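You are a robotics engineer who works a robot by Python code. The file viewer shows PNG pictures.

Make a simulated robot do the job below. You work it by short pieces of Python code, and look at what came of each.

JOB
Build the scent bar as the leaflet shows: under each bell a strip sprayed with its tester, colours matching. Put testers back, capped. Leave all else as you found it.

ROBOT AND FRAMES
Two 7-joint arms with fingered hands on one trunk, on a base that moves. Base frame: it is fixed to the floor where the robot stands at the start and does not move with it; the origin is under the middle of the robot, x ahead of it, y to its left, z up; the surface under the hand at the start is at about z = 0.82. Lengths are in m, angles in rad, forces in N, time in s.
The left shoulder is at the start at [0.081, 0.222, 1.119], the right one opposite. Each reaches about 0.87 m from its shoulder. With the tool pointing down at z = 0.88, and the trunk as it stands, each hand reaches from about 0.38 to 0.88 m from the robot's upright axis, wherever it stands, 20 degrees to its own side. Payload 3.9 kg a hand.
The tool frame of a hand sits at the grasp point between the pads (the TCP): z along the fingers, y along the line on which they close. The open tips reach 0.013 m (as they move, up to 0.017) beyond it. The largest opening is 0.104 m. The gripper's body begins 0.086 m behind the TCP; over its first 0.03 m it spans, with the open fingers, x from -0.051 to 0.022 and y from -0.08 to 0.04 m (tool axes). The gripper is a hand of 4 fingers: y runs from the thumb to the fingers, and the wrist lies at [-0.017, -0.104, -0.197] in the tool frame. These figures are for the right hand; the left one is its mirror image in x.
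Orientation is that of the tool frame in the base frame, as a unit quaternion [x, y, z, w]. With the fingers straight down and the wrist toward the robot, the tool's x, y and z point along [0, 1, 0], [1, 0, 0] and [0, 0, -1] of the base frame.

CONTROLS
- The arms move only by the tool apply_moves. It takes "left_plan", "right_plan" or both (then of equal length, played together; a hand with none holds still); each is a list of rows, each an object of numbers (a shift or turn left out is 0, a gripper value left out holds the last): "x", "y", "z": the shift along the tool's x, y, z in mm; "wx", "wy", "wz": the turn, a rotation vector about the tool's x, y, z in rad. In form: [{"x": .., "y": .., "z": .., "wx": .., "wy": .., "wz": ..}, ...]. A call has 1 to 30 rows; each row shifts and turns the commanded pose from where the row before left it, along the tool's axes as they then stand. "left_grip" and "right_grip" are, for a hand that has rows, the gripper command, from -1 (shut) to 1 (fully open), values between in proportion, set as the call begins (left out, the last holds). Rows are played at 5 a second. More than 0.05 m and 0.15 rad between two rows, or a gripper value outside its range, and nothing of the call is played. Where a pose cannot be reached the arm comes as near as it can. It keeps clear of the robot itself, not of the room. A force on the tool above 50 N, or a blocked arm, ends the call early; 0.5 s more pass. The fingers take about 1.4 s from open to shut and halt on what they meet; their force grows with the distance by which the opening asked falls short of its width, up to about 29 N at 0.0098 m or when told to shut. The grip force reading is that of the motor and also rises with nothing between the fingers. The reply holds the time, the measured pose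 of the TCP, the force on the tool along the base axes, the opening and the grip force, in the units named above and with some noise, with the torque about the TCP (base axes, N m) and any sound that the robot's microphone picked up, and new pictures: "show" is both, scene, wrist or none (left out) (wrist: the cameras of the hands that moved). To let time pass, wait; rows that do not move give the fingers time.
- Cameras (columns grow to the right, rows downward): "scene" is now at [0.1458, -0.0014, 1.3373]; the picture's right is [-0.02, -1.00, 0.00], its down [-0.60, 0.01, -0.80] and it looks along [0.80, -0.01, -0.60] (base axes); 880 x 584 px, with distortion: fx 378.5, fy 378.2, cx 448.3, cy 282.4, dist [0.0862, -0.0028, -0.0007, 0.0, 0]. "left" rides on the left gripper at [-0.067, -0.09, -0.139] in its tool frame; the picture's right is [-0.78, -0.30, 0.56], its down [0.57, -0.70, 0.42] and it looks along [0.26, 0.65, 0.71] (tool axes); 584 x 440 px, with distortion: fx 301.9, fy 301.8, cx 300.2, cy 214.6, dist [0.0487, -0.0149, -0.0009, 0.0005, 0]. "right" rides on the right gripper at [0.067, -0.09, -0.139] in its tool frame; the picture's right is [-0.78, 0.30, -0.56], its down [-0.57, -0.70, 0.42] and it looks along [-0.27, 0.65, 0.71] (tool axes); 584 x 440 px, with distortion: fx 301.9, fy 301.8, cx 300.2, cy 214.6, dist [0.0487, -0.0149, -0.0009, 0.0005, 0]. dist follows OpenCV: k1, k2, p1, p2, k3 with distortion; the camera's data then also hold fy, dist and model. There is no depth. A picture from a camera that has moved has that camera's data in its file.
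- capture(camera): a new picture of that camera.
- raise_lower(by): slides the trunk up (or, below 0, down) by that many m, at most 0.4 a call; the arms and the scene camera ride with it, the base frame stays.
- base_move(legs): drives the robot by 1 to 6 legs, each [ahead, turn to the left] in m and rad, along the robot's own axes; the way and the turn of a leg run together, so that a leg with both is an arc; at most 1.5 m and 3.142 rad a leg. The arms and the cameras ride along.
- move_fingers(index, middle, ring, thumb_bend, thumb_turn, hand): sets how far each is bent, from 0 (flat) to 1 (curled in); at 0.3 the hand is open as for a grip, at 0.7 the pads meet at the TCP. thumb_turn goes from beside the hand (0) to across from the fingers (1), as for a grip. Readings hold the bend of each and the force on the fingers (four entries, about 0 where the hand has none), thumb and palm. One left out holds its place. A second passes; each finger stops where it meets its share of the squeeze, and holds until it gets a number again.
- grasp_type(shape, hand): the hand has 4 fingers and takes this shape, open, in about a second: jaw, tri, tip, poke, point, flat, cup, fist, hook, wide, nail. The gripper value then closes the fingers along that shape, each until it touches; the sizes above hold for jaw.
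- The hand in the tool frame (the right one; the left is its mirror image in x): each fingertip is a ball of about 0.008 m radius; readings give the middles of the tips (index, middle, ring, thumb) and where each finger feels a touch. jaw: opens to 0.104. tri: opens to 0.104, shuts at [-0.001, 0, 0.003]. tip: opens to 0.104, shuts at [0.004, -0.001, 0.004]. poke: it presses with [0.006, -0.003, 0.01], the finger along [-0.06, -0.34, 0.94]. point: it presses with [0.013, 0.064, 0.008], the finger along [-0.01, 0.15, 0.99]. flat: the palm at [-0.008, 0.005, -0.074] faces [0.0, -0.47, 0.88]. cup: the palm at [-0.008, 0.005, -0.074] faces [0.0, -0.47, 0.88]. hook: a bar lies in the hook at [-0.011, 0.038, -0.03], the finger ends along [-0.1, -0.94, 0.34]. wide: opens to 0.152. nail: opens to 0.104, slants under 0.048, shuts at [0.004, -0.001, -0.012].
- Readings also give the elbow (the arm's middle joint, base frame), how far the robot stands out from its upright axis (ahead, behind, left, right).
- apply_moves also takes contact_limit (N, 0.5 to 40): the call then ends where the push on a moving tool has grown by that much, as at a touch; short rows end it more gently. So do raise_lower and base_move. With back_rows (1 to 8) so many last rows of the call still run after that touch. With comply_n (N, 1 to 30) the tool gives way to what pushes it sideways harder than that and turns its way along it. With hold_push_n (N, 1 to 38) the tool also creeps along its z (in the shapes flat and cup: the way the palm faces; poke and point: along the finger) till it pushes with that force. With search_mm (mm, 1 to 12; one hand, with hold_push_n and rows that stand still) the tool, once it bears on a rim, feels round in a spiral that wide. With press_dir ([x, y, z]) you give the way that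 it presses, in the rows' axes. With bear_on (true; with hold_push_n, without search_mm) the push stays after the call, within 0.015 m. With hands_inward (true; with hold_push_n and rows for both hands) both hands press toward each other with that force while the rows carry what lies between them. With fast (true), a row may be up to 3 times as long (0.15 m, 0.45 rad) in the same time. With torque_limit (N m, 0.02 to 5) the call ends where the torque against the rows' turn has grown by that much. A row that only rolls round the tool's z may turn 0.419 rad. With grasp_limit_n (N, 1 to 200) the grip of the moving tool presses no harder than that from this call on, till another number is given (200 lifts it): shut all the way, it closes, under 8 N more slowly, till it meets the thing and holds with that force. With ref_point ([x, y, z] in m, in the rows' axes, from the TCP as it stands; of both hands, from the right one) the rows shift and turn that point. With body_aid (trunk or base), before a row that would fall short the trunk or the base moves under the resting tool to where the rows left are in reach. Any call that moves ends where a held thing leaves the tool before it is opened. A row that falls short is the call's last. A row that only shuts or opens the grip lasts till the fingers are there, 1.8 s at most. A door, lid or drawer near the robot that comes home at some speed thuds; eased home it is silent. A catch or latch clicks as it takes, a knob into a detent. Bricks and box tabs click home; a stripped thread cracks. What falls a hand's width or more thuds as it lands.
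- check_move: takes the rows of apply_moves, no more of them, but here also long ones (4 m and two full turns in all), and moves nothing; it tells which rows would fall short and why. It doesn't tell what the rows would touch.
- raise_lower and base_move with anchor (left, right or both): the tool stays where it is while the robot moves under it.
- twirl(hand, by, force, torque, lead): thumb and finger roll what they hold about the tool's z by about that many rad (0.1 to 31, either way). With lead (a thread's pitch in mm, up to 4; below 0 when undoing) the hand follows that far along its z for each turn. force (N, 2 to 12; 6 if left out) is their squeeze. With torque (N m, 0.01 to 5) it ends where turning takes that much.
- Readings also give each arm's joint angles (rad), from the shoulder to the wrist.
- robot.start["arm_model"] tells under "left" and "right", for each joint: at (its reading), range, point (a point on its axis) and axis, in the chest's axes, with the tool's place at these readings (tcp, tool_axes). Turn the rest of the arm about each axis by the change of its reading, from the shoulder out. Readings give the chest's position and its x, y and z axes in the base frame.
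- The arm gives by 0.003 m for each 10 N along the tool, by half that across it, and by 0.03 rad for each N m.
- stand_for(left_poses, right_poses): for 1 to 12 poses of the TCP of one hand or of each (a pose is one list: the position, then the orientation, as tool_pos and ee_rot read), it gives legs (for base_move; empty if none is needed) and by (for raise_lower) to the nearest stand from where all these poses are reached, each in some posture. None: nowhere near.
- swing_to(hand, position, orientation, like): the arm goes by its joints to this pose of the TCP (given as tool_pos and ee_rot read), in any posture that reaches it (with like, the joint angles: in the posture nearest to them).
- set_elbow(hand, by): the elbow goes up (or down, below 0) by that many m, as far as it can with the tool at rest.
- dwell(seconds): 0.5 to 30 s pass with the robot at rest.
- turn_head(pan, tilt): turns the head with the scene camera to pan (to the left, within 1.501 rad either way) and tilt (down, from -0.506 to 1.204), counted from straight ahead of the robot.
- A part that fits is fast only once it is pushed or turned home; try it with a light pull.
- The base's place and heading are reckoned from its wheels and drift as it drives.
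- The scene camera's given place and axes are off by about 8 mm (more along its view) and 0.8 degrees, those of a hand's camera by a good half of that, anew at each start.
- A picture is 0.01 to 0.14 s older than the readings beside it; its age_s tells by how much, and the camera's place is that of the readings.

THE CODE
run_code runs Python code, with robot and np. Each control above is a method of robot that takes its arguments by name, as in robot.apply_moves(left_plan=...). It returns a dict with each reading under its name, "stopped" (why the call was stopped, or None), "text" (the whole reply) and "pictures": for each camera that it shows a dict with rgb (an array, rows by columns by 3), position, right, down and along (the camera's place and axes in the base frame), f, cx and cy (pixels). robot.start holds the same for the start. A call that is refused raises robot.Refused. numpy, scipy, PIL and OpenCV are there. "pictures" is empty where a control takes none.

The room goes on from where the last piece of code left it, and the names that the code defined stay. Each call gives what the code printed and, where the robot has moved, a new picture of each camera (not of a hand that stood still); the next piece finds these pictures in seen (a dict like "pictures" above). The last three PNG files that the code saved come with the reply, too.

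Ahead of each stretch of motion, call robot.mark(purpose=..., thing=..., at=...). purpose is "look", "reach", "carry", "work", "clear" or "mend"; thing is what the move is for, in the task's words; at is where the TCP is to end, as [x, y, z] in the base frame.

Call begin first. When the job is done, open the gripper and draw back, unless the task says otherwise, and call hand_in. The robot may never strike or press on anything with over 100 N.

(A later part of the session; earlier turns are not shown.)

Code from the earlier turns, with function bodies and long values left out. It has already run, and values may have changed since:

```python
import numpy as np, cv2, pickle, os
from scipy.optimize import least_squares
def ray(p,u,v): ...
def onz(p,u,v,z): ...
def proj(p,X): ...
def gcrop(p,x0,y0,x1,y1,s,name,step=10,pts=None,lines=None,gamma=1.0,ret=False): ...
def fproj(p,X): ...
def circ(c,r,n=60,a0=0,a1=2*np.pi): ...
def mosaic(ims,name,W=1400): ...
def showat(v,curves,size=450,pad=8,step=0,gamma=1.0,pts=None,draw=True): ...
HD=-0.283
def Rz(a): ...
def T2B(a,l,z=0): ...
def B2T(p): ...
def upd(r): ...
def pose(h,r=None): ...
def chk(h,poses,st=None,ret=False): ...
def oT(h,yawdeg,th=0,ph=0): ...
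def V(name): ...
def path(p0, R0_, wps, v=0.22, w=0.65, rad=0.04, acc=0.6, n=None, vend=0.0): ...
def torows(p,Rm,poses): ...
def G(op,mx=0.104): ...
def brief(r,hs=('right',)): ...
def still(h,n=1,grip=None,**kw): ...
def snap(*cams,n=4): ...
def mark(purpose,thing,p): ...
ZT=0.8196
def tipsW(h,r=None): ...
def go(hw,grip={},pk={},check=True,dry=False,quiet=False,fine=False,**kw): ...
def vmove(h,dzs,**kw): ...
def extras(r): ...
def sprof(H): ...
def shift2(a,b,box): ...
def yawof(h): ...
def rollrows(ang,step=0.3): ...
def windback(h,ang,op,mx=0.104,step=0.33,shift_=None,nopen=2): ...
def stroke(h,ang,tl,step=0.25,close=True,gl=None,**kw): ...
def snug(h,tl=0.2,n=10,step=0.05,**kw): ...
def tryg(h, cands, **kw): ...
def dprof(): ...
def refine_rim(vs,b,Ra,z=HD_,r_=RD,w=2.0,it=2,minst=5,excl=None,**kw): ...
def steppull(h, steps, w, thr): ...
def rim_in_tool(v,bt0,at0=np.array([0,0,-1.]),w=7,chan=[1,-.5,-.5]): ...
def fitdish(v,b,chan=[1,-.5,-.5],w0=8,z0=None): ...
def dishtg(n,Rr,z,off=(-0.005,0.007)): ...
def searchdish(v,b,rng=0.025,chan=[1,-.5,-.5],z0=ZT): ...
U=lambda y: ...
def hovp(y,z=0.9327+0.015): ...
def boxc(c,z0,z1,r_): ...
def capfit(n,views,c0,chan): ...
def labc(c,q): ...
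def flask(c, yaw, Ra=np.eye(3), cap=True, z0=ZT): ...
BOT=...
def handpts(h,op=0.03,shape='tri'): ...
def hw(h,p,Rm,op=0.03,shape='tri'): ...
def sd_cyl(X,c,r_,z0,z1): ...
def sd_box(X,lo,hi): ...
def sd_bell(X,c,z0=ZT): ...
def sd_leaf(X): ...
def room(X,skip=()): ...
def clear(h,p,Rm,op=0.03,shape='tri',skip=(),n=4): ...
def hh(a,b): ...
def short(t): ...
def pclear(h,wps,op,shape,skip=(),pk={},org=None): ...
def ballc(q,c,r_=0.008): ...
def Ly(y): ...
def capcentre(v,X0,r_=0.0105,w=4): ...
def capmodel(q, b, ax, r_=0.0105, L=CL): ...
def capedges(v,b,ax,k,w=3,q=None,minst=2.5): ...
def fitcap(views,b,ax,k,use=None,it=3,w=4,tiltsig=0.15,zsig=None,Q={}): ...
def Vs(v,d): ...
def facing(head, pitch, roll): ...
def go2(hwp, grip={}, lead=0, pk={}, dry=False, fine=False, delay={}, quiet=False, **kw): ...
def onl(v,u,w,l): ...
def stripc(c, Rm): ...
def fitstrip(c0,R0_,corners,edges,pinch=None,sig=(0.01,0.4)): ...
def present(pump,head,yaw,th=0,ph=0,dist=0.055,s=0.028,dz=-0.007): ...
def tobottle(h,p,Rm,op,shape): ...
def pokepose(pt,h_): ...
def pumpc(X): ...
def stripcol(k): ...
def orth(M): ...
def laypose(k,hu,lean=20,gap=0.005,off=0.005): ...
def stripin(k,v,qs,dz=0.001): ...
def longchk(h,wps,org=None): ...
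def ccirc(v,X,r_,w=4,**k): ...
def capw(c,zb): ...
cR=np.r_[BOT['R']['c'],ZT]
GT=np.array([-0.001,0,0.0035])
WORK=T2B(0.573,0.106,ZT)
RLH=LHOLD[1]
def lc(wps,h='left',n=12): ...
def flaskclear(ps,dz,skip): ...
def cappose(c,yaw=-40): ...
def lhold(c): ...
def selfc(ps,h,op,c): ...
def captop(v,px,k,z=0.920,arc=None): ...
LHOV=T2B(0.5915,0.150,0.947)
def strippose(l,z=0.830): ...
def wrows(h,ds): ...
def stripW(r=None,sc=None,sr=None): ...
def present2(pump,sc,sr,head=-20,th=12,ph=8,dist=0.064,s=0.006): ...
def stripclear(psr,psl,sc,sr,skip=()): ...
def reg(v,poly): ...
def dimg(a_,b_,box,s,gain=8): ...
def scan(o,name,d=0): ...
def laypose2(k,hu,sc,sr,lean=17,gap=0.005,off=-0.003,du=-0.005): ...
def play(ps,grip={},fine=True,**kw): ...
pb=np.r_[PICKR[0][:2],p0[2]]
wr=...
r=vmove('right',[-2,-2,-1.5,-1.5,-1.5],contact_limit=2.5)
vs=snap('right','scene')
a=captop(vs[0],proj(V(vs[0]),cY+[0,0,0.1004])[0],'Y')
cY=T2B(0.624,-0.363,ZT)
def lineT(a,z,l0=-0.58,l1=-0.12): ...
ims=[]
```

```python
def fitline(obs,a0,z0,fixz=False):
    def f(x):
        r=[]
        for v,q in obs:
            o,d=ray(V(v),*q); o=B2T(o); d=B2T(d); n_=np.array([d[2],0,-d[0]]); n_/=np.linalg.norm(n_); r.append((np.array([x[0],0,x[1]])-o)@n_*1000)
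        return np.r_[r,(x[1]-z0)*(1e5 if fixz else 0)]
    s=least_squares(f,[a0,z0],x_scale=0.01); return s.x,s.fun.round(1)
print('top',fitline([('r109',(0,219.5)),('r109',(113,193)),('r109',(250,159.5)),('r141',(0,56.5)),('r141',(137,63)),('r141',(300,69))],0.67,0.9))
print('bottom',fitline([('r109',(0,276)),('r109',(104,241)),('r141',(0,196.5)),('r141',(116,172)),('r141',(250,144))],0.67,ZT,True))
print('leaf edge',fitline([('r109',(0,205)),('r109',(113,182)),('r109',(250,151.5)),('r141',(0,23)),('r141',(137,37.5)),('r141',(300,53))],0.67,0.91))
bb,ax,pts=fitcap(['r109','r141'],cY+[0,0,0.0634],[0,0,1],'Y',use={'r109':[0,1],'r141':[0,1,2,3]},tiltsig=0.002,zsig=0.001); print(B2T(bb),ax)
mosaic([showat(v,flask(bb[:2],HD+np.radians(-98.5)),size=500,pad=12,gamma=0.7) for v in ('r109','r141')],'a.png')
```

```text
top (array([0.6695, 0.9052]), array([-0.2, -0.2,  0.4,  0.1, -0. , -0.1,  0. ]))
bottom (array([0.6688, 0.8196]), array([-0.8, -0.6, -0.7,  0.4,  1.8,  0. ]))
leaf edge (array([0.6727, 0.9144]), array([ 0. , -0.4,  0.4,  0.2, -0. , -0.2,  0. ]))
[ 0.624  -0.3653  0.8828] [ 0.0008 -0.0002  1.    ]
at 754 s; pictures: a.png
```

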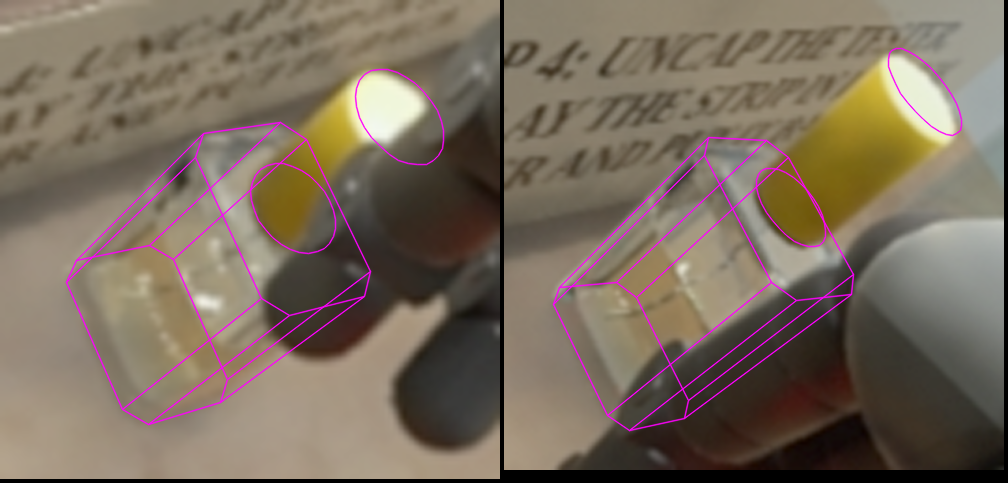

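```python
cY=T2B(0.624,-0.3648,ZT); BOT['Y']['c']=cY[:2].copy()
p0,R0_=pose('right')
for th in (0,5,10,15):
  for ph in (0,-6):
    Ry=oT('right',-98.5,th,ph); py=cY+[0,0,0.0445]-Ry@GT
    X_,r_=hw('right',py,Ry,0.024,'tri'); dc=(sd_cyl(X_,B2T(cY),0.0105,0.88,0.92)-r_).min()
    Rw=oT('right',-20,th,ph); pw=WORK+[0,0,0.0445]-Rw@GT
    w=[(p0+[0,0,0.085],R0_),(py+T2B(-0.015,0.01,0.095),Ry),(py,Ry),(py+T2B(-0.02,0,0.13),Ry),(pw+[0,0,0.13],Rw),(pw,Rw)]
    print(th,ph,clear('right',py,Ry,0.054,'tri',skip=('botY',),n=5),'cap',round(dc*1000),longchk('right',w,pose('right')))
```

```text
0 0 [('leaf', -3), ('box', 24), ('table', 37), ('dishY', 63), ('botR', 68)] cap 5 every row is in reach
0 -6 [('leaf', 3), ('box', 25), ('table', 33), ('dishY', 62), ('botR', 77)] cap 3 every row is in reach
5 0 [('leaf', 11), ('box', 27), ('table', 36), ('dishY', 56), ('botR', 60)] cap 5 every row is in reach
5 -6 [('leaf', 17), ('box', 28), ('table', 32), ('dishY', 54), ('botR', 72)] cap 3 every row is in reach
10 0 [('leaf', 25), ('box', 30), ('table', 35), ('dishY', 49), ('botR', 53)] cap 5 every row is in reach
10 -6 [('box', 30), ('leaf', 31), ('table', 32), ('dishY', 47), ('botR', 64)] cap 3 every row is in reach
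15 0 [('box', 30), ('table', 34), ('leaf', 38), ('dishY', 42), ('botR', 45)] cap 5 every row is in reach
15 -6 [('box', 30), ('table', 31), ('dishY', 40), ('leaf', 44), ('botR', 57)] cap 3 every row is in reach
at 754 s; pictures: scene
```

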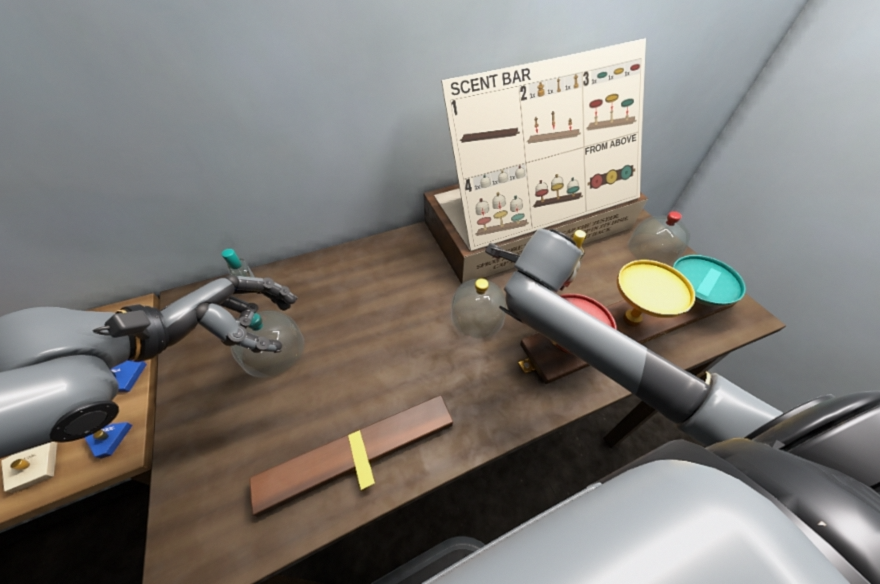

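```python
Ry=oT('right',-98.5,15,0); py=cY+[0,0,0.0445]-Ry@GT
w=[(p0+[0,0,0.08],R0_),(T2B(0.585,-0.30,0.965),oT('right',-78,8)),(py+T2B(-0.004,0,0.088),Ry)]
print(pclear('right',w,0.06,'tri',pk=dict(rad=0.02)))
ps=go2({'right':w},dry=True,lead=2,fine=True,pk=dict(rad=0.02)); print(selfc(ps['right'],'right',0.06,cR),selfc(ps['right'],'right',0.06,cY))
mark('reach','yellow tester',py)
r=go2({'right':w},grip={'right':G(0.06)},lead=2,fine=True,pk=dict(rad=0.02,v=0.18)); extras(r)
vs=snap('right','scene')
a=captop(vs[0],proj(V(vs[0]),cY+[0,0,0.1004])[0],'Y'); print('yellow cap',B2T(a[:3]),a[3])
mosaic([showat(vs[0],flask(a[:2],HD+np.radians(-98.5)),size=550,pad=12,gamma=0.7),showat(vs[0],flask(cY[:2],HD+np.radians(-98.5)),size=550,pad=12,gamma=0.7,draw=False)],'a.png')
```

```text
[('botR', 5), ('dishR', 16), ('botY', 31), ('table', 39)]
DRY 12 every row is in reach
[7, 7, 7, 19, 26, 27, 33, 44, 61, 79, 91, 95] [67, 67, 69, 78, 78, 60, 46, 36, 31, 31, 33, 34]
12 rows
right T [ 0.6194 -0.3642  0.955 ] B [ 0.4931 -0.5227  0.955 ] F [0.4, 0.2, 0.4] M [-0.01, -0.02, 0.01] op 0.0609 gf 0.0 ff [0.1, 0.0, 0.1, 0.0, 0.0, 0.0]
   q [0.148, 0.688, -0.03, 1.721, 0.005, -1.749, 1.829] elbowT [ 0.2386 -0.2421  1.0434] z [ 0.2318 -0.1099 -0.9665] tips [[0.01, 0.0374, 0.0045], [-0.0114, 0.0385, 0.004], [-0.0295, -0.007, -0.054], [0.0001, -0.0391, 0.0027]]
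t 758.2 stopped None chest z 1.2599 {"right joints allow a turn about the tool's z of": [0.524, -1.92]}
[]
views ['r142', 's142']
yellow cap [ 0.6244 -0.3623  0.92  ] 0.01021994786783813
at 758 s; pictures: scene, right, a.png
```

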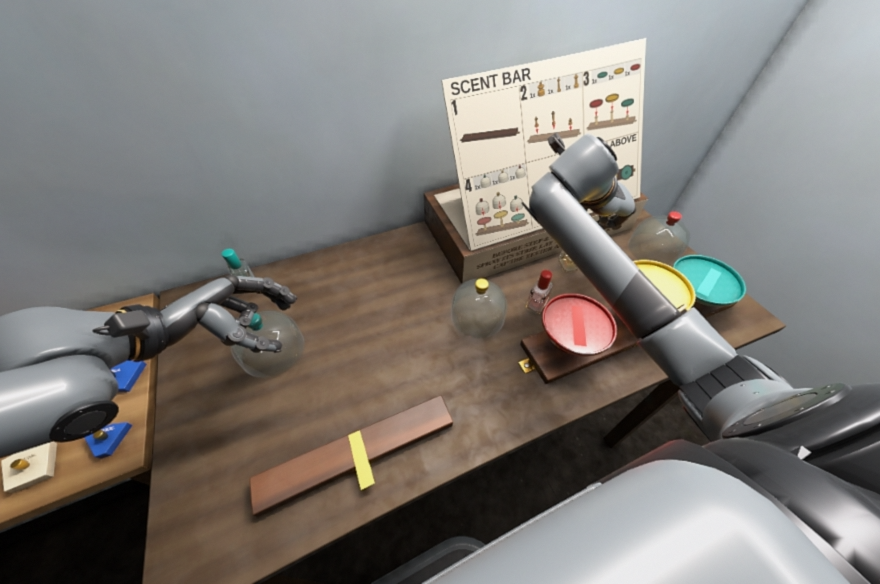

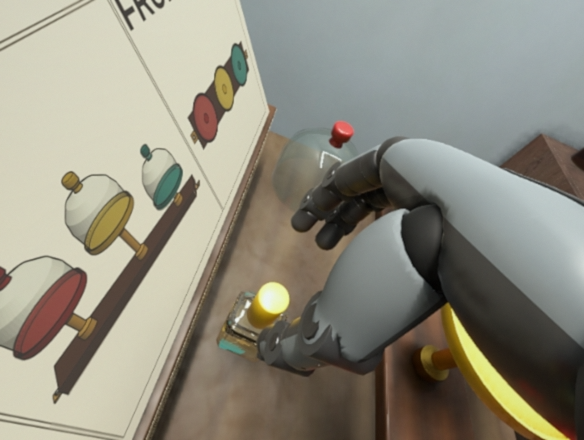

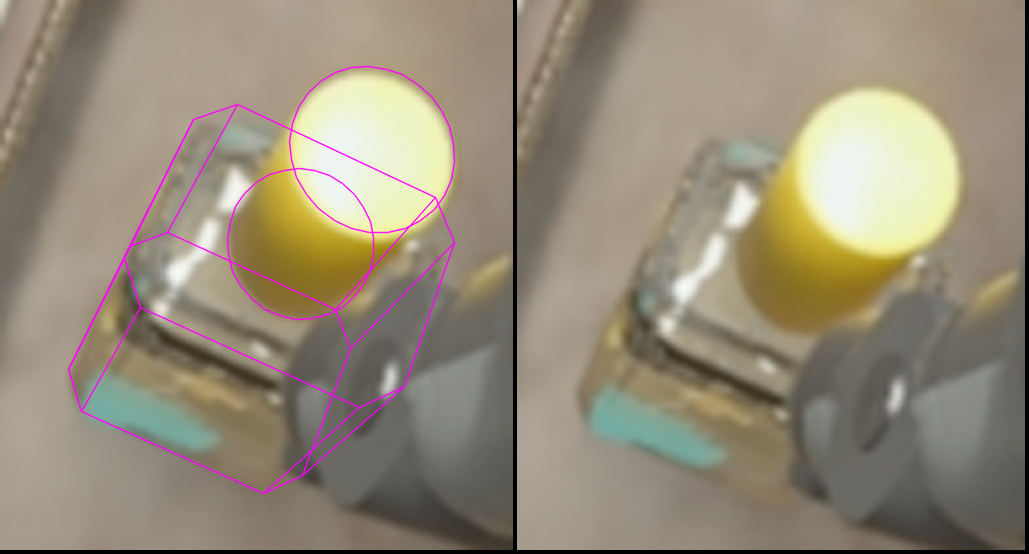

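```python
cY=T2B(0.6244,-0.3628,ZT); BOT['Y']['c']=cY[:2].copy(); py=cY+[0,0,0.0445]-Ry@GT
r=go({'right':[(py+[0,0,0.05],Ry),(py,Ry)]},fine=True,pk=dict(v=0.10,acc=0.3,rad=0.02)); extras(r)
v1=snap('right')[0]
print([B2T(t-cY) for t in tipsW('right')])
r=still('right',2,grip=-1,grasp_limit_n=22); extras(r)
vs=snap('right'); PICKY=pose('right')
mosaic([showat(v,flask(cY[:2],HD+np.radians(-98.5)),size=550,pad=12,gamma=0.7) for v in (v1,vs[0])],'a.png')
```

```text
7 rows
right T [ 0.6251 -0.3621  0.8681] B [ 0.4991 -0.5222  0.8681] F [-0.4, -0.6, 0.3] M [0.02, 0.02, 0.0] op 0.0609 gf 0.1 ff [0.0, 0.0, 0.0, 0.0, 0.0, 0.0]
   q [0.12, 0.63, -0.117, 1.546, -0.044, -1.553, 1.929] elbowT [ 0.2314 -0.228   1.0278] z [ 0.2372 -0.1026 -0.966 ] tips [[0.01, 0.0374, 0.0045], [-0.0114, 0.0385, 0.004], [-0.0295, -0.007, -0.054], [0.0001, -0.0391, 0.0027]]
t 759.9 stopped None chest z 1.2598 {"right joints allow a turn about the tool's z of": [1.745, -6.283]}
[]
views ['r143']
[array([ 0.0059, -0.0378,  0.0465]), array([-0.0148, -0.0358,  0.0415]), array([-0.0403,  0.0136,  0.0931]), array([0.0072, 0.0393, 0.0461])]
right T [ 0.625  -0.3623  0.8683] B [ 0.499  -0.5224  0.8683] F [-0.2, 0.6, -0.6] M [-0.02, 0.0, -0.04] op 0.0233 gf 22.4 ff [10.3, 11.0, 0.0, 0.1, 20.9, 0.0]
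   q [0.12, 0.63, -0.117, 1.548, -0.045, -1.553, 1.929] elbowT [ 0.2314 -0.228   1.0278] z [ 0.2368 -0.1046 -0.9659] tips [[0.0078, 0.0198, 0.0037], [-0.0107, 0.0194, 0.0043], [-0.0295, -0.0075, -0.0605], [-0.0005, -0.0224, 0.0032]]
t 762.2 stopped None chest z 1.2598 {'left_mean force': [-0.05, -0.14, -0.06], 'right_mean force': [-0.03, -0.18, 0.03], 'right_touch': [[0.0085, 0.0143, 0.0041], [-0.0105, 0.0139, 0.0047], None, [-0.0001, -0.0178, 0.003]], "right joints allow a turn about the tool's z of": [1.745, -6.283]}
[]
views ['r144']
at 762 s; pictures: scene, right, a.png
```

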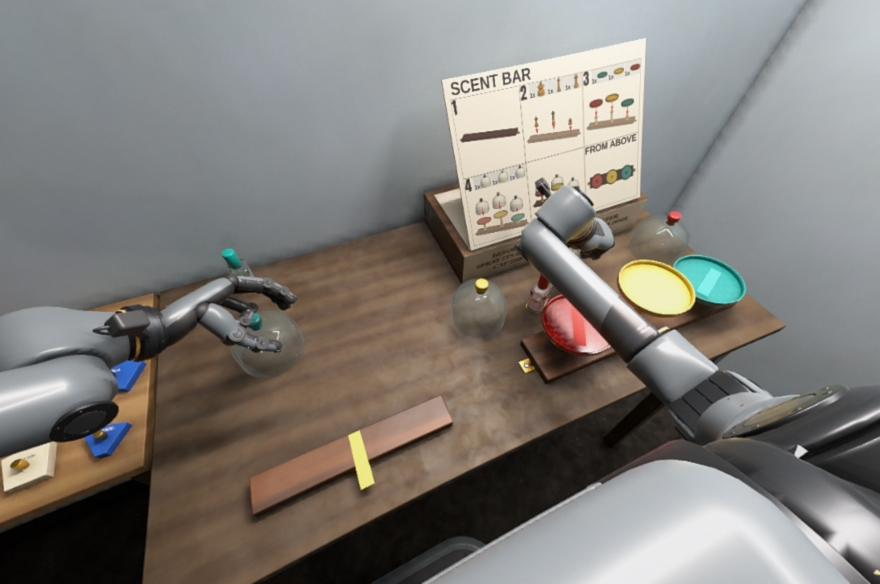

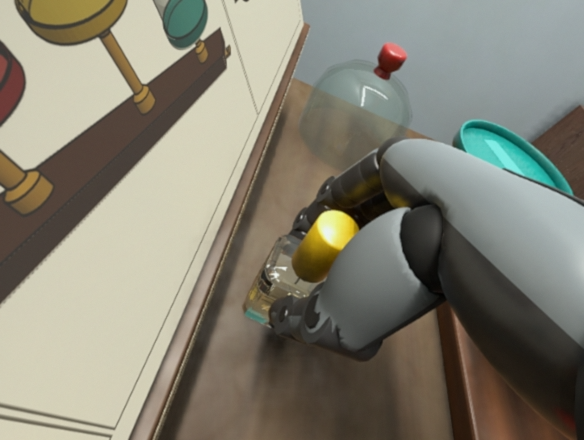

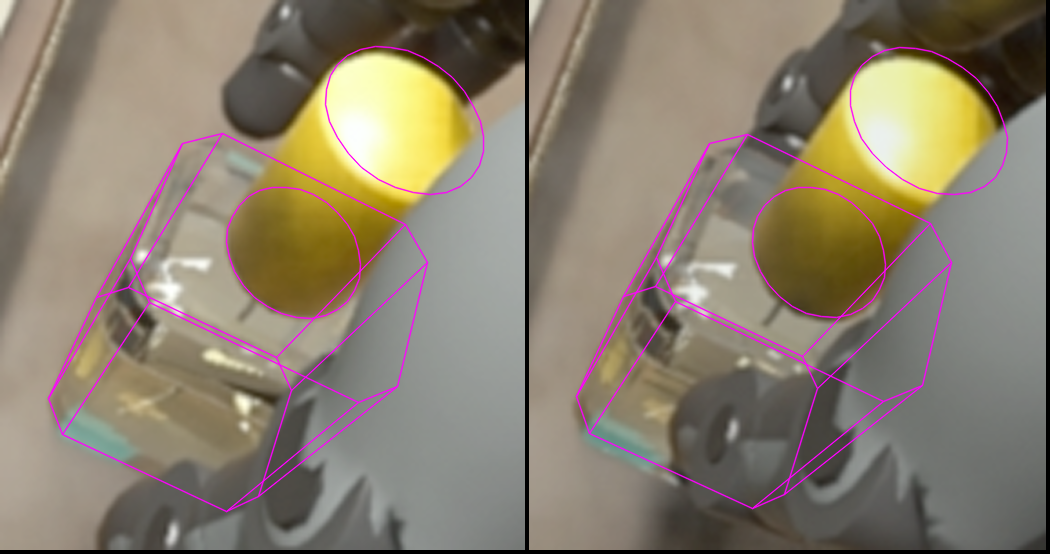

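```python
p0,R0_=PICKY; FTy=R0_.T@(np.r_[cY[:2],p0[2]]-p0); print(FTy)
Rw=Rz(np.radians(78.5))@R0_; WORK=T2B(0.571,0.106,ZT); pw=np.r_[(WORK-Rw@FTy)[:2],p0[2]]
wr=[(p0+T2B(-0.004,0,0.09),R0_),(T2B(0.595,-0.31,1.01),oT('right',-85,15)),(T2B(0.565,-0.04,1.005),oT('right',-35,15)),(pw+[0,0,0.075],Rw),(pw+[0,0,0.005],Rw)]
ps=go2({'right':wr},dry=True,pk=dict(v=0.2,rad=0.03)); print(pclear('right',wr,0.025,'tri',skip=('botY',)),flaskclear(ps['right'],p0[2]-ZT,('botY',)),[hh(('right',*a,0.03,'tri'),('left',*pose('left'),0.06,'tri'))[0] for a in ps['right']])
```

```text
[-0.0005  0.0006 -0.0001]
DRY 19 every row is in reach
[('box', 30), ('table', 38), ('leaf', 40), ('dishY', 43)] [('table', 5), ('box', 19), ('leaf', 32), ('bellY', 34)] [404, 409, 415, 410, 401, 382, 350, 321, 296, 274, 254, 223, 191, 159, 124, 95, 94, 84, 80]
at 762 s; pictures: scene
```

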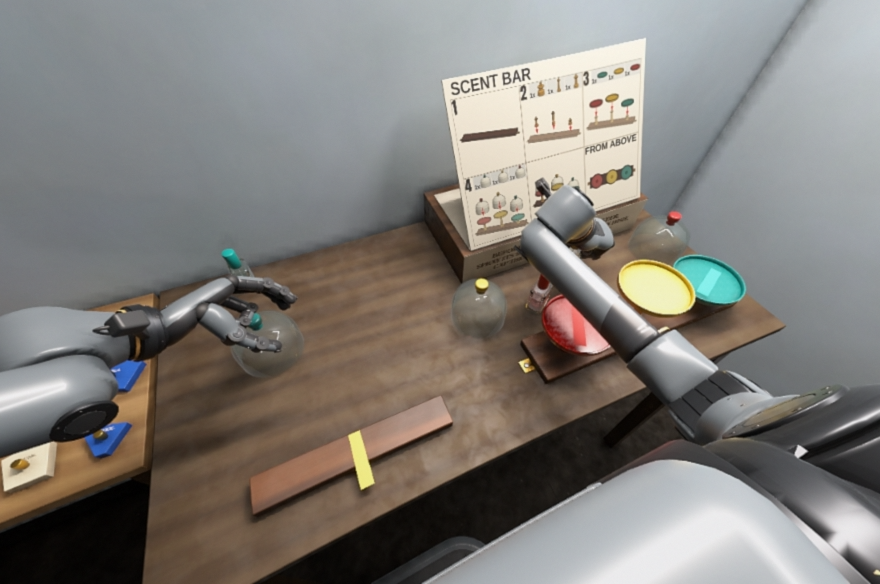

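```python
mark('carry','yellow tester',pw)
r=go2({'right':wr},pk=dict(v=0.2,rad=0.03)); extras(r)
r=vmove('right',[-2,-2,-1.5,-1.5,-1.5],contact_limit=2.5); extras(r)
vs=snap('right','left')
p0,R0_=pose('right'); PLACEY=(p0.copy(),R0_.copy()); cW=np.r_[(p0+R0_@FTy)[:2],ZT]; print(B2T(cW))
a=captop(vs[0],proj(V(vs[0]),cW+[0,0,0.1004])[0],'Y'); print('yellow cap',B2T(a[:3]),a[3])
mosaic([showat(v,flask(cW[:2],HD+np.radians(-20)),size=550,pad=12,gamma=0.7) for v in vs],'a.png')
cp=cappose(cW); lh=(np.r_[cW[:2]+T2B(0.001,0.003)[:2],0.8523],RLH)
wr=[(p0+[0,0,0.04],R0_),(cp[0]+[0,0,0.022],cp[1])]
wl=[(lh[0]+T2B(0.012,0.06,0.055),RLH),(lh[0]+T2B(0.007,0.022,0.018),RLH),lh]
PR=[pose('right')]*2+path(*pose('right'),wr,v=0.15,rad=0.02,acc=0.4); PL=[pose('left')]*3+path(*pose('left'),wl,v=0.16,rad=0.02,acc=0.4)
PR+=[PR[-1]]*(len(PL)-len(PR)); ps={'right':PR,'left':PL}
print([hh(('right',*a,0.054,'tri'),('left',*b,0.06,'tri'))[0] for a,b in zip(ps['right'],ps['left'])]); print(selfc(PR,'right',0.054,cW),selfc(PL,'left',0.06,cW))
```

```text
19 rows
right T [0.5718 0.1057 0.8722] B [ 0.5786 -0.0582  0.8722] F [0.2, -0.1, -1.3] M [-0.03, 0.02, 0.0] op 0.0234 gf 21.5 ff [10.7, 10.2, 0.0, 0.1, 21.2, 0.1]
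   q [0.164, 0.534, -0.911, 2.059, -0.154, -1.374, 1.522] elbowT [ 0.2306 -0.1851  1.0076] z [ 0.1474  0.2129 -0.9659] tips [[0.0078, 0.0198, 0.0037], [-0.0107, 0.0194, 0.0043], [-0.0299, -0.0056, -0.0641], [-0.0005, -0.0224, 0.0032]]
t 766.5 stopped None chest z 1.2604 {'right_touch': [[0.0079, 0.0135, 0.0035], [-0.0108, 0.014, 0.0046], None, [0.0005, -0.0182, 0.0029]], "right joints allow a turn about the tool's z of": [1.047, -1.571]}
[]
right T [0.5703 0.1065 0.867 ] B [ 0.5774 -0.057   0.867 ] F [0.2, 0.2, -0.1] M [-0.04, -0.01, 0.01] op 0.0235 gf 22.0 ff [11.1, 10.7, 0.0, 0.0, 21.7, 0.0]
   q [0.168, 0.541, -0.922, 2.049, -0.154, -1.363, 1.536] elbowT [ 0.2319 -0.188   1.0071] z [ 0.1459  0.212  -0.9663] tips [[0.0078, 0.0198, 0.0037], [-0.0107, 0.0194, 0.0043], [-0.0299, -0.0056, -0.0641], [-0.0005, -0.0224, 0.0032]]
t 768.1 stopped stopped in row 5 (right hand): the force on the tool changed by as much as was asked; the commanded pose now lies on the row's line, as far along as the tool got chest z 1.2604 {'right_touch': [[0.0076, 0.0142, 0.0039], [-0.0109, 0.0144, 0.0041], None, [0.0001, -0.0185, 0.0035]], "right joints allow a turn about the tool's z of": [1.047, -5.585], 'stopped in row 5 (right hand)': "the force on the tool changed by as much as was asked; the commanded pose now lies on the row's line, as far along as the tool got"}
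["stopped in row 5 (right hand): the force on the tool changed by as much as was asked; the commanded pose now lies on the row's line, as far along as the tool got"]
views ['r145', 'l145']
[0.5707 0.1058 0.8196]
yellow cap [0.5682 0.1072 0.92  ] 0.00841670039771155
[77, 77, 80, 90, 73, 43, 24, 20, 27, 27, 25]
[5, 5, 5, 7, 17, 16, 16, 17, 17, 17, 17] [111, 111, 111, 103, 82, 58, 37, 15, 8, 7, 8]
at 768 s; pictures: scene, right, a.png
```

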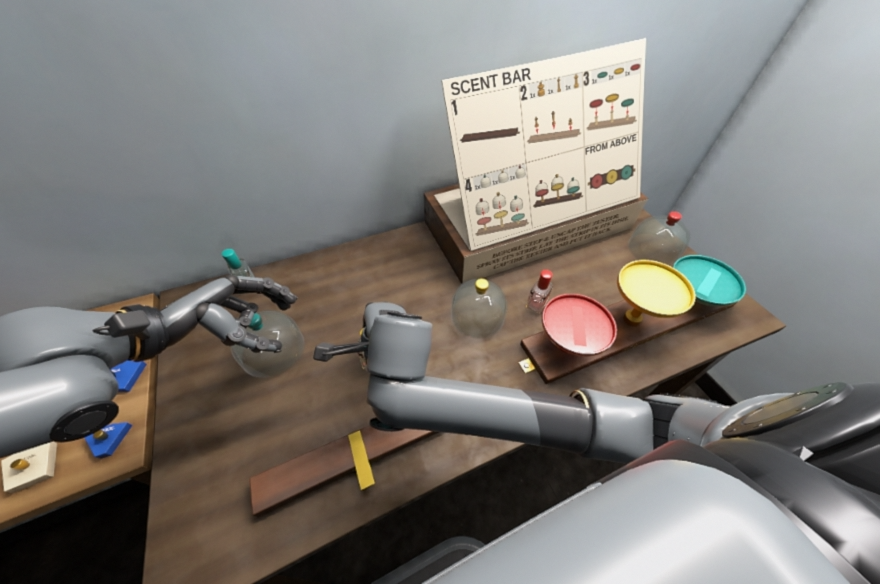

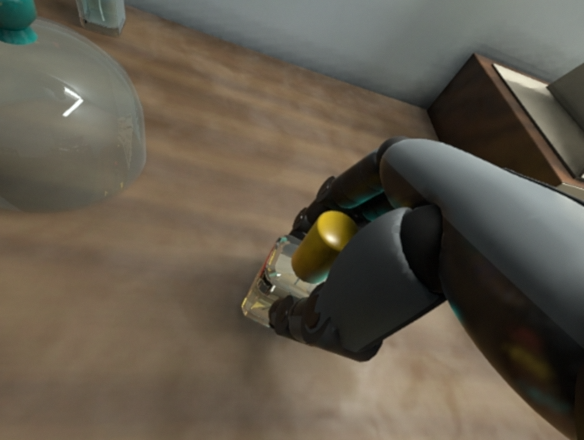

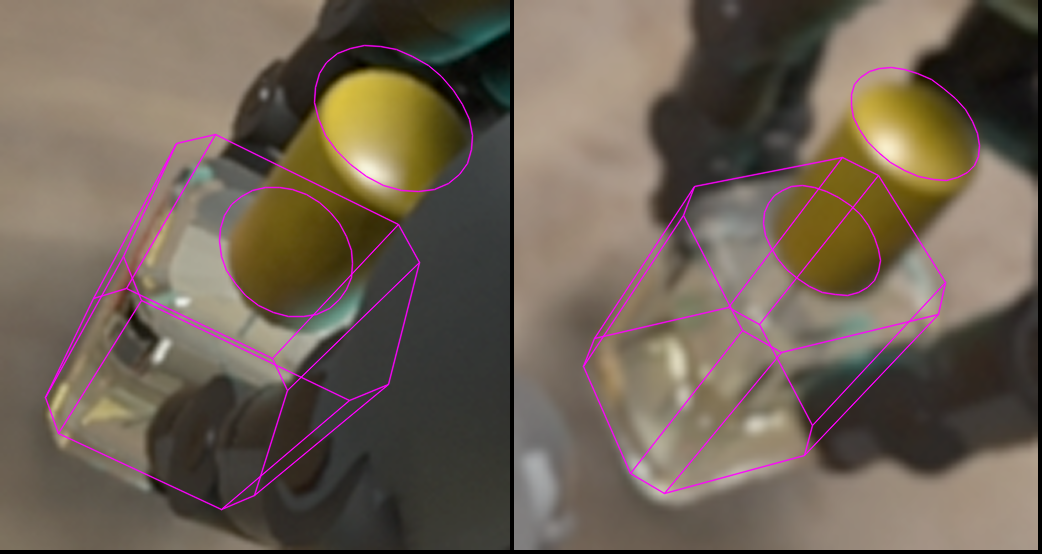

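```python
cW=T2B(0.5683,0.1063,ZT); BOT['Y']['c']=cW[:2].copy()
cp=cappose(cW+T2B(0.001,-0.0005)); lh=(np.r_[cW[:2]+T2B(0.0025,0.003)[:2],0.8515],RLH)
wr=[(p0+[0,0,0.04],R0_),(cp[0]+[0,0,0.022],cp[1])]
wl=[(lh[0]+T2B(0.012,0.06,0.055),RLH),(lh[0]+T2B(0.007,0.022,0.018),RLH),lh]
PR=[pose('right')]*2+path(*pose('right'),wr,v=0.15,rad=0.02,acc=0.4); PL=[pose('left')]*4+path(*pose('left'),wl,v=0.15,rad=0.02,acc=0.35)
PR+=[PR[-1]]*(len(PL)-len(PR)); ps={'right':PR,'left':PL}
mark('reach','yellow tester and its cap',cp[0])
r=play(ps,grip={'left':G(0.06),'right':G(0.054)})
vs=snap('left','right')
a=captop(vs[1],proj(V(vs[1]),cW+[0,0,0.1004])[0],'Y'); print('yellow cap',B2T(a[:3]),a[3])
mosaic([showat(v,flask(a[:2],HD+np.radians(-20)),size=600,pad=25,gamma=0.7) for v in vs],'a.png')
```

```text
right T [0.5679 0.1069 0.9303] B [ 0.5752 -0.0559  0.9303] F [-0.2, -0.5, -0.3] M [-0.02, 0.01, -0.03] op 0.0537 gf 0.0 ff [0.1, 0.0, 0.0, 0.0, 0.0, 0.0]
   q [0.229, 0.361, -0.902, 2.084, -0.283, -1.766, 1.712] elbowT [ 0.2497 -0.1353  0.9906] z [ 0.2179  0.1425 -0.9655] tips [[0.0098, 0.0336, 0.0043], [-0.0107, 0.0341, 0.0029], [-0.0299, -0.0066, -0.0553], [-0.0002, -0.0365, 0.0035]]
left T [0.5694 0.1093 0.8521] B [ 0.5773 -0.0541  0.8521] F [0.7, 0.4, 0.4] M [-0.04, -0.01, 0.02] op 0.0611 gf 0.1 ff [0.0, 0.0, 0.0, 0.1, 0.0, 0.0]
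   q [0.579, 0.791, -1.267, 1.817, 0.653, -0.274, 1.239] elbowT [0.3236 0.5553 1.0869] z [-0.4325 -0.5909 -0.681 ] tips [[-0.0099, 0.0383, 0.0042], [0.0111, 0.0381, 0.0036], [0.0301, -0.0068, -0.0537], [0.0, -0.0383, 0.0024]]
t 772.2 stopped None chest z 1.2605 {"left joints allow a turn about the tool's z of": [2.094, -1.047], "right joints allow a turn about the tool's z of": [0.524, -1.92]}
[]
views ['l146', 'r146']
yellow cap [0.5675 0.1063 0.92  ] 0.010259790635801923
at 772 s; pictures: scene, right, left, a.png
```

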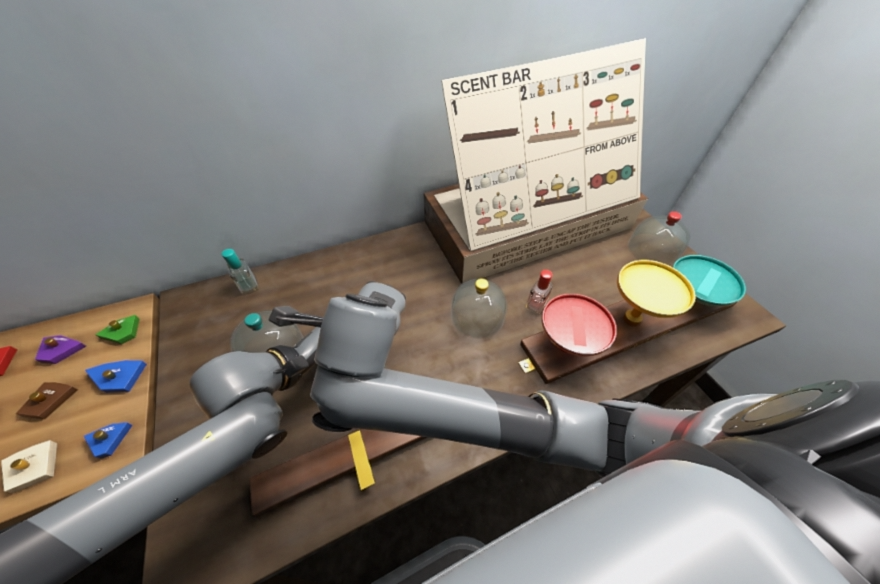

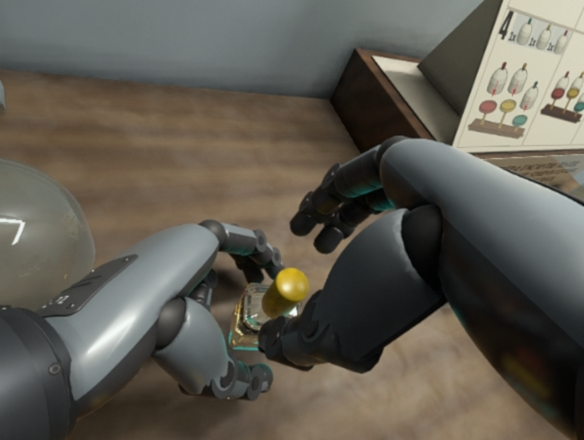

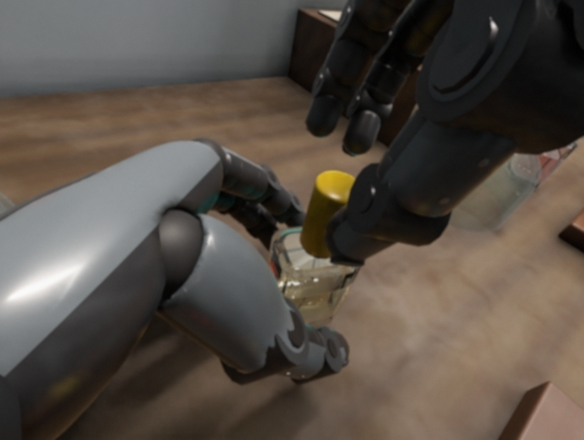

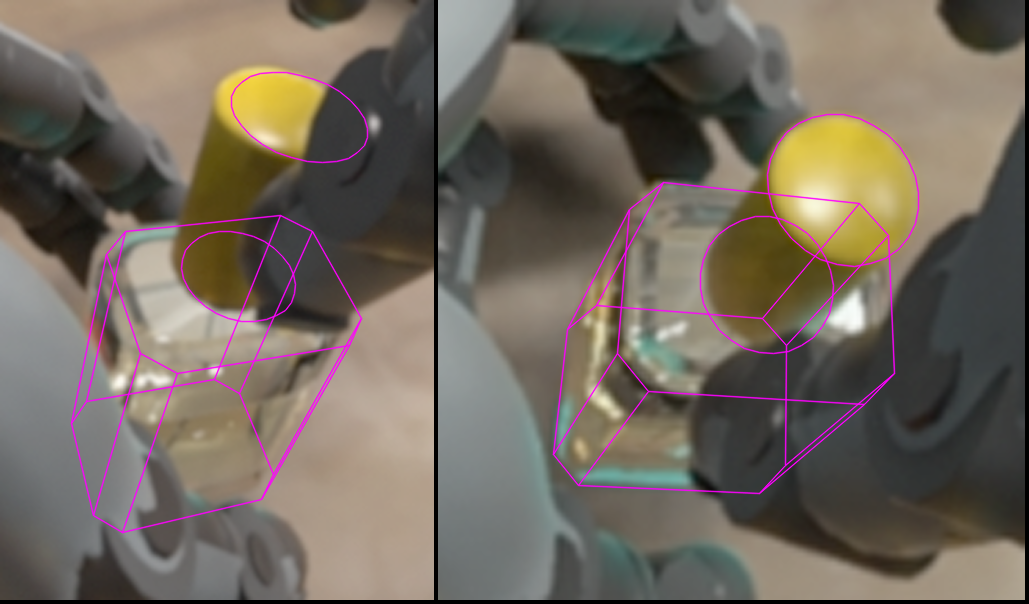

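```python
tl=(pose('left')[0]+T2B(0.001,0,0),pose('left')[1]); tr=(T2B(0.5690,0.1056,0.9083),cp[1])
ol,orr=pose('left'),pose('right')
rl=torows(*ol,path(*ol,[tl],n=1))+[{'x':0.0}]*6; rr=torows(*orr,path(*orr,[tr],n=4))+[{'x':0.0}]*3
r=upd(robot.apply_moves(left_plan=rl,right_plan=rr,left_grip=-1,right_grip=G(0.044),grasp_limit_n=24)); brief(r,['left','right']); extras(r)
vs=snap('right')
a=captop(vs[0],proj(V(vs[0]),np.r_[cW[:2],0.92])[0],'Y'); p,Rm=pose('right'); off=Rm.T@(np.r_[a[:2],0.904]-p); print('cap',B2T(a[:3]),a[3],'in tool',off)
assert abs(off[0]+0.0025)<0.003 and abs(off[1])<0.003
mark('work','yellow cap',pose('right')[0]+[0,0,0.048])
r=still('right',2,grip=-1,grasp_limit_n=20); extras(r)
CAPZ=pose('right')[0][2]; print('left',r['left_opening'],r['left_finger forces']); assert r['left_finger forces'][4]>15
r=vmove('right',[1.5,2.5,4,6,9,11,9,5]); extras(r)
vs=snap('left','right')
p0,R0_=pose('right'); dz=p0[2]-CAPZ
bb,ax,pts=fitcap(vs[::-1],np.r_[a[:2]+T2B(0.0016,0)[:2],0.883+dz],[0,0,1],'Y',use={vs[1]:[0,1],vs[0]:[0,1,2,3]},tiltsig=0.1); print(B2T(bb),B2T(ax),np.degrees(np.arccos(ax[2])),'in tool',R0_.T@(bb-p0))
mosaic([showat(v,capmodel(V(v),bb,ax),size=600,pad=40,gamma=0.6,pts=pts[v]) for v in vs],'a.png')
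```

```text
left T [0.5707 0.1091 0.8521] B [ 0.5785 -0.0546  0.8521] F [-0.4, 0.0, -0.3] M [0.03, -0.02, -0.01] op 0.0261 gf 24.0 ff [8.5, 7.4, 0.1, 0.0, 16.0, 0.0]
   q [0.583, 0.789, -1.269, 1.813, 0.654, -0.272, 1.239] elbowT [0.3234 0.5563 1.086 ] z [-0.4325 -0.5909 -0.681 ] tips [[-0.0079, 0.0189, 0.0035], [0.0108, 0.0203, 0.0039], [0.0305, -0.0066, -0.0561], [-0.0001, -0.0233, 0.0026]]
right T [0.5705 0.1054 0.9088] B [ 0.5772 -0.0581  0.9088] F [-0.1, 0.6, -0.4] M [0.0, 0.01, 0.02] op 0.0415 gf 0.0 ff [0.1, 0.1, 0.0, 0.1, 0.0, 0.1]
   q [0.204, 0.372, -0.913, 2.04, -0.297, -1.705, 1.735] elbowT [ 0.246  -0.1446  0.9933] z [ 0.216  0.142 -0.966] tips [[0.0095, 0.0294, 0.0053], [-0.0109, 0.0292, 0.0039], [-0.0306, -0.0071, -0.0542], [-0.0002, -0.0302, 0.0033]]
t 774.0 stopped None chest z 1.2604 {'left_mean force': [0.27, -0.1, 0.29], 'left_touch': [[-0.0079, 0.0143, 0.0042], [0.0104, 0.0142, 0.0036], None, [-0.0005, -0.0174, 0.0029]], 'right_mean force': [-0.07, -0.04, 0.22], "left joints allow a turn about the tool's z of": [2.094, -0.698], "right joints allow a turn about the tool's z of": [0.524, -2.094]}
[]
views ['r147']
cap [0.5672 0.1056 0.92  ] 0.010123995009860432 in tool [-0.0031 -0.0027  0.0041]
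right T [0.5706 0.1054 0.9088] B [ 0.5773 -0.0581  0.9088] F [0.3, 0.6, -0.6] M [-0.03, 0.01, 0.04] op 0.01 gf 14.1 ff [6.5, 4.7, 0.0, 0.0, 10.1, 0.1]
   q [0.204, 0.372, -0.913, 2.04, -0.297, -1.705, 1.735] elbowT [ 0.246  -0.1446  0.9933] z [ 0.2185  0.1406 -0.9657] tips [[0.0075, 0.009, 0.0032], [-0.0105, 0.0073, 0.0043], [-0.0299, -0.0075, -0.0547], [0.0, -0.0211, 0.0027]]
t 775.9 stopped None chest z 1.2604 {'left_mean force': [0.04, 0.23, 0.5], 'left_touch': [[-0.0066, 0.0135, 0.0036], [0.0114, 0.0144, 0.0044], None, [0.001, -0.0183, 0.0031]], 'right_mean force': [0.33, -0.04, 0.31], 'right_touch': [[0.005, 0.0058, 0.0039], [-0.0079, 0.0036, 0.0054], None, [0.0009, -0.0151, 0.0023]], "right joints allow a turn about the tool's z of": [0.524, -2.094]}
[]
left 0.0223 [12.0, 11.6, 0.0, 0.0, 24.4, 0.1]
right T [0.5705 0.1036 0.9557] B [ 0.5767 -0.0598  0.9557] F [0.7, 0.2, 0.5] M [-0.02, 0.0, 0.03] op 0.007 gf 20.0 ff [11.3, 9.3, 0.0, 0.1, 19.4, 0.0]
   q [0.26, 0.349, -0.874, 2.128, -0.262, -1.831, 1.674] elbowT [ 0.2618 -0.1328  0.9963] z [ 0.2179  0.1425 -0.9655] tips [[0.0068, 0.0092, 0.0047], [-0.0105, 0.0073, 0.0043], [-0.0301, -0.0052, -0.0642], [-0.001, -0.0201, 0.0029]]
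t 777.9 stopped None chest z 1.2602 {'left_touch': [[-0.0084, 0.0147, 0.0044], [0.011, 0.0132, 0.004], None, [0.0, -0.0178, 0.0032]], 'right_touch': [[0.0056, 0.0049, 0.0034], [-0.0078, 0.0046, 0.006], None, [-0.0001, -0.015, 0.003]], "right joints allow a turn about the tool's z of": [0.349, -5.411], 'heard': 'pop'}
['heard: pop']
views ['l148', 'r148']
[0.5693 0.1041 0.9315] [-0.0681  0.06    0.9959] 5.209149856421375 in tool [-0.0067 -0.0013  0.0232]
at 778 s; pictures: scene, right, left, a.png
```

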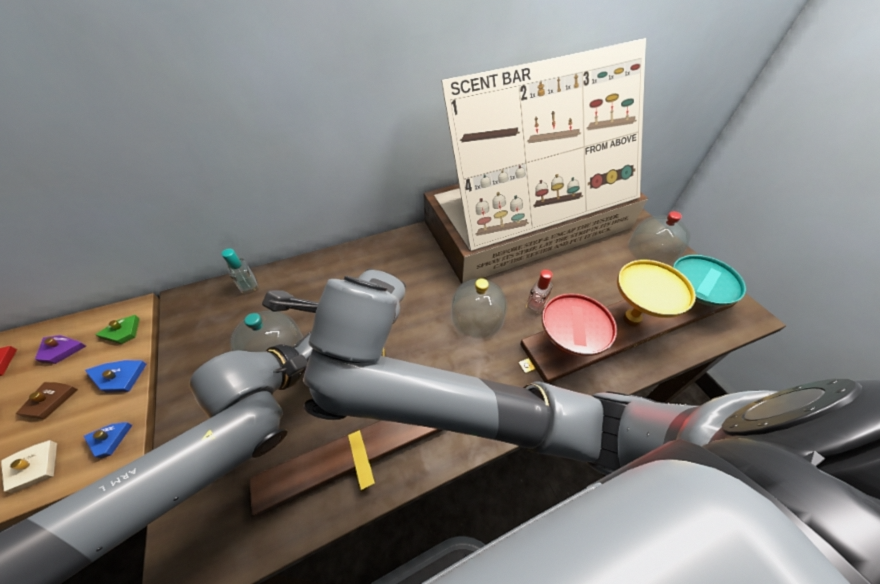

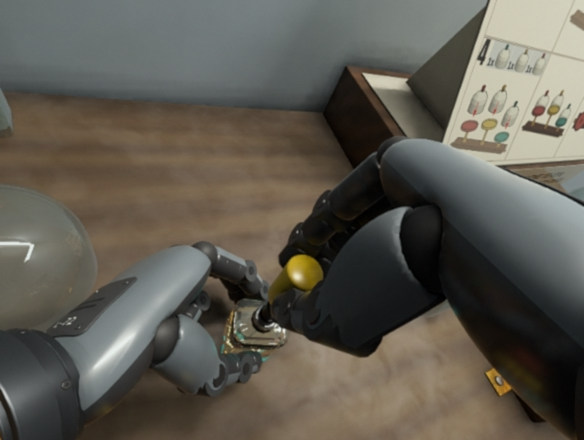

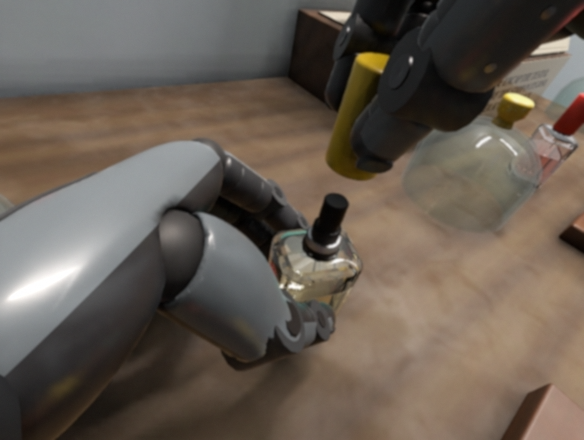

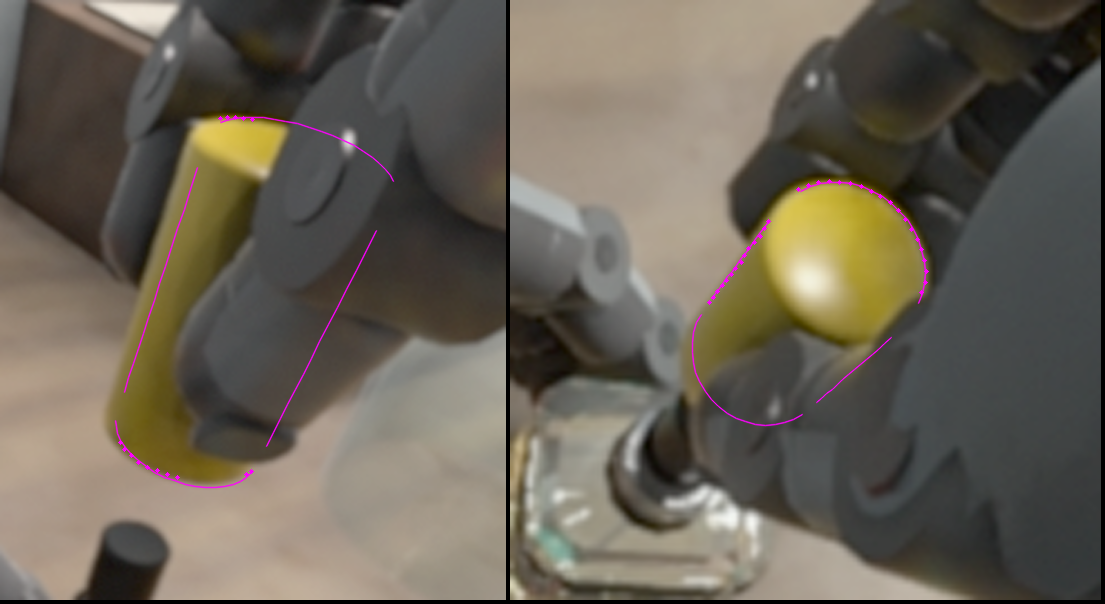

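```python
Rp=Rz(np.radians(60))@R0_; cbt=np.array([-0.007,-0.003,0.0235])
pp=np.r_[(T2B(0.523,0.015)-Rp@cbt)[:2],ZT+CAPZ-0.883]
wr=[(p0+T2B(-0.02,-0.045,0.0),Rz(np.radians(25))@R0_),(pp+[0,0,0.05],Rp),(pp+[0,0,0.005],Rp)]
pl,Rl=pose('left'); wl=[(pl+T2B(0.008,0.022,0.035),RLH),(LHOV,RLH)]
mark('carry','yellow cap',pp)
r=go2({'left':wl,'right':wr},grip={'left':G(0.06)},delay={'left':4},pk=dict(v=0.2,rad=0.02)); extras(r)
r=vmove('right',[-2,-2,-1.5,-1.5,-1.5],contact_limit=2.5); extras(r)
vs=snap('left','right','scene')
a1=ccirc(vs[0],onz(V(vs[0]),360,306,0.9133),0.0055,w=3); print('pump',B2T(a1[:3]),a1[3])
mosaic([showat(vs[0],[circ(a1[:3],a1[3])],size=400,pad=18,gamma=0.6),showat(vs[1],flask(a1[:2],HD+np.radians(-20),cap=False),size=500,pad=30,gamma=0.6),gcrop(V(vs[2]),335,420,390,500,6,None,10,ret=True)],'a.png')
```

```text
12 rows
left T [0.5915 0.1499 0.9464] B [ 0.6098 -0.0212  0.9464] F [0.1, 0.6, -0.2] M [0.0, 0.0, 0.0] op 0.0619 gf 0.1 ff [0.0, 0.0, 0.1, 0.0, 0.0, 0.0]
   q [0.782, 1.052, -1.281, 2.037, 0.906, -0.297, 1.243] elbowT [0.3402 0.601  1.1668] z [-0.4339 -0.5919 -0.6793] tips [[-0.0096, 0.0374, 0.0049], [0.0111, 0.0384, 0.0042], [0.0297, -0.0075, -0.0542], [0.0012, -0.0395, 0.0029]]
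right T [0.5256 0.0158 0.8504] B [ 0.5091 -0.1316  0.8504] F [0.3, -0.4, -0.1] M [-0.02, 0.0, -0.02] op 0.0065 gf 20.2 ff [12.3, 9.9, 0.1, 0.0, 19.7, 0.1]
   q [-0.059, 0.977, -0.653, 2.22, 0.497, -0.801, 0.702] elbowT [ 0.1721 -0.2921  1.081 ] z [-0.0148  0.259  -0.9658] tips [[0.0068, 0.0092, 0.0047], [-0.0105, 0.0073, 0.0043], [-0.0308, -0.0044, -0.0649], [-0.001, -0.0201, 0.0029]]
t 780.7 stopped None chest z 1.2604 {'right_touch': [[0.0049, 0.0051, 0.0043], [-0.0062, 0.0041, 0.0062], None, [-0.0001, -0.015, 0.0029]], "left joints allow a turn about the tool's z of": [5.934, -2.443], "right joints allow a turn about the tool's z of": [1.571, -3.84]}
[]
right T [0.5262 0.0154 0.8434] B [ 0.5096 -0.1322  0.8434] F [-0.1, -0.2, 1.0] M [-0.01, -0.01, -0.01] op 0.0067 gf 19.9 ff [12.5, 10.1, 0.0, 0.0, 19.8, 0.0]
   q [-0.063, 0.965, -0.66, 2.203, 0.487, -0.791, 0.696] elbowT [ 0.1707 -0.2887  1.0802] z [-0.0161  0.2576 -0.9661] tips [[0.0068, 0.0092, 0.0047], [-0.0107, 0.0069, 0.0036], [-0.0308, -0.0044, -0.0649], [0.0011, -0.02, 0.0031]]
t 782.5 stopped stopped in row 5 (right hand): the force on the tool changed by as much as was asked; the commanded pose now lies on the row's line, as far along as the tool got chest z 1.2603 {'right_touch': [[0.0046, 0.0053, 0.0038], [-0.0065, 0.0037, 0.0054], None, [-0.0002, -0.0153, 0.0024]], "right joints allow a turn about the tool's z of": [1.745, -3.84], 'stopped in row 5 (right hand)': "the force on the tool changed by as much as was asked; the commanded pose now lies on the row's line, as far along as the tool got"}
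["stopped in row 5 (right hand): the force on the tool changed by as much as was asked; the commanded pose now lies on the row's line, as far along as the tool got"]
views ['l149', 'r149', 's149']
pump [0.5671 0.107  0.9133] 0.004919103585073306
at 783 s; pictures: scene, right, left, a.png
```

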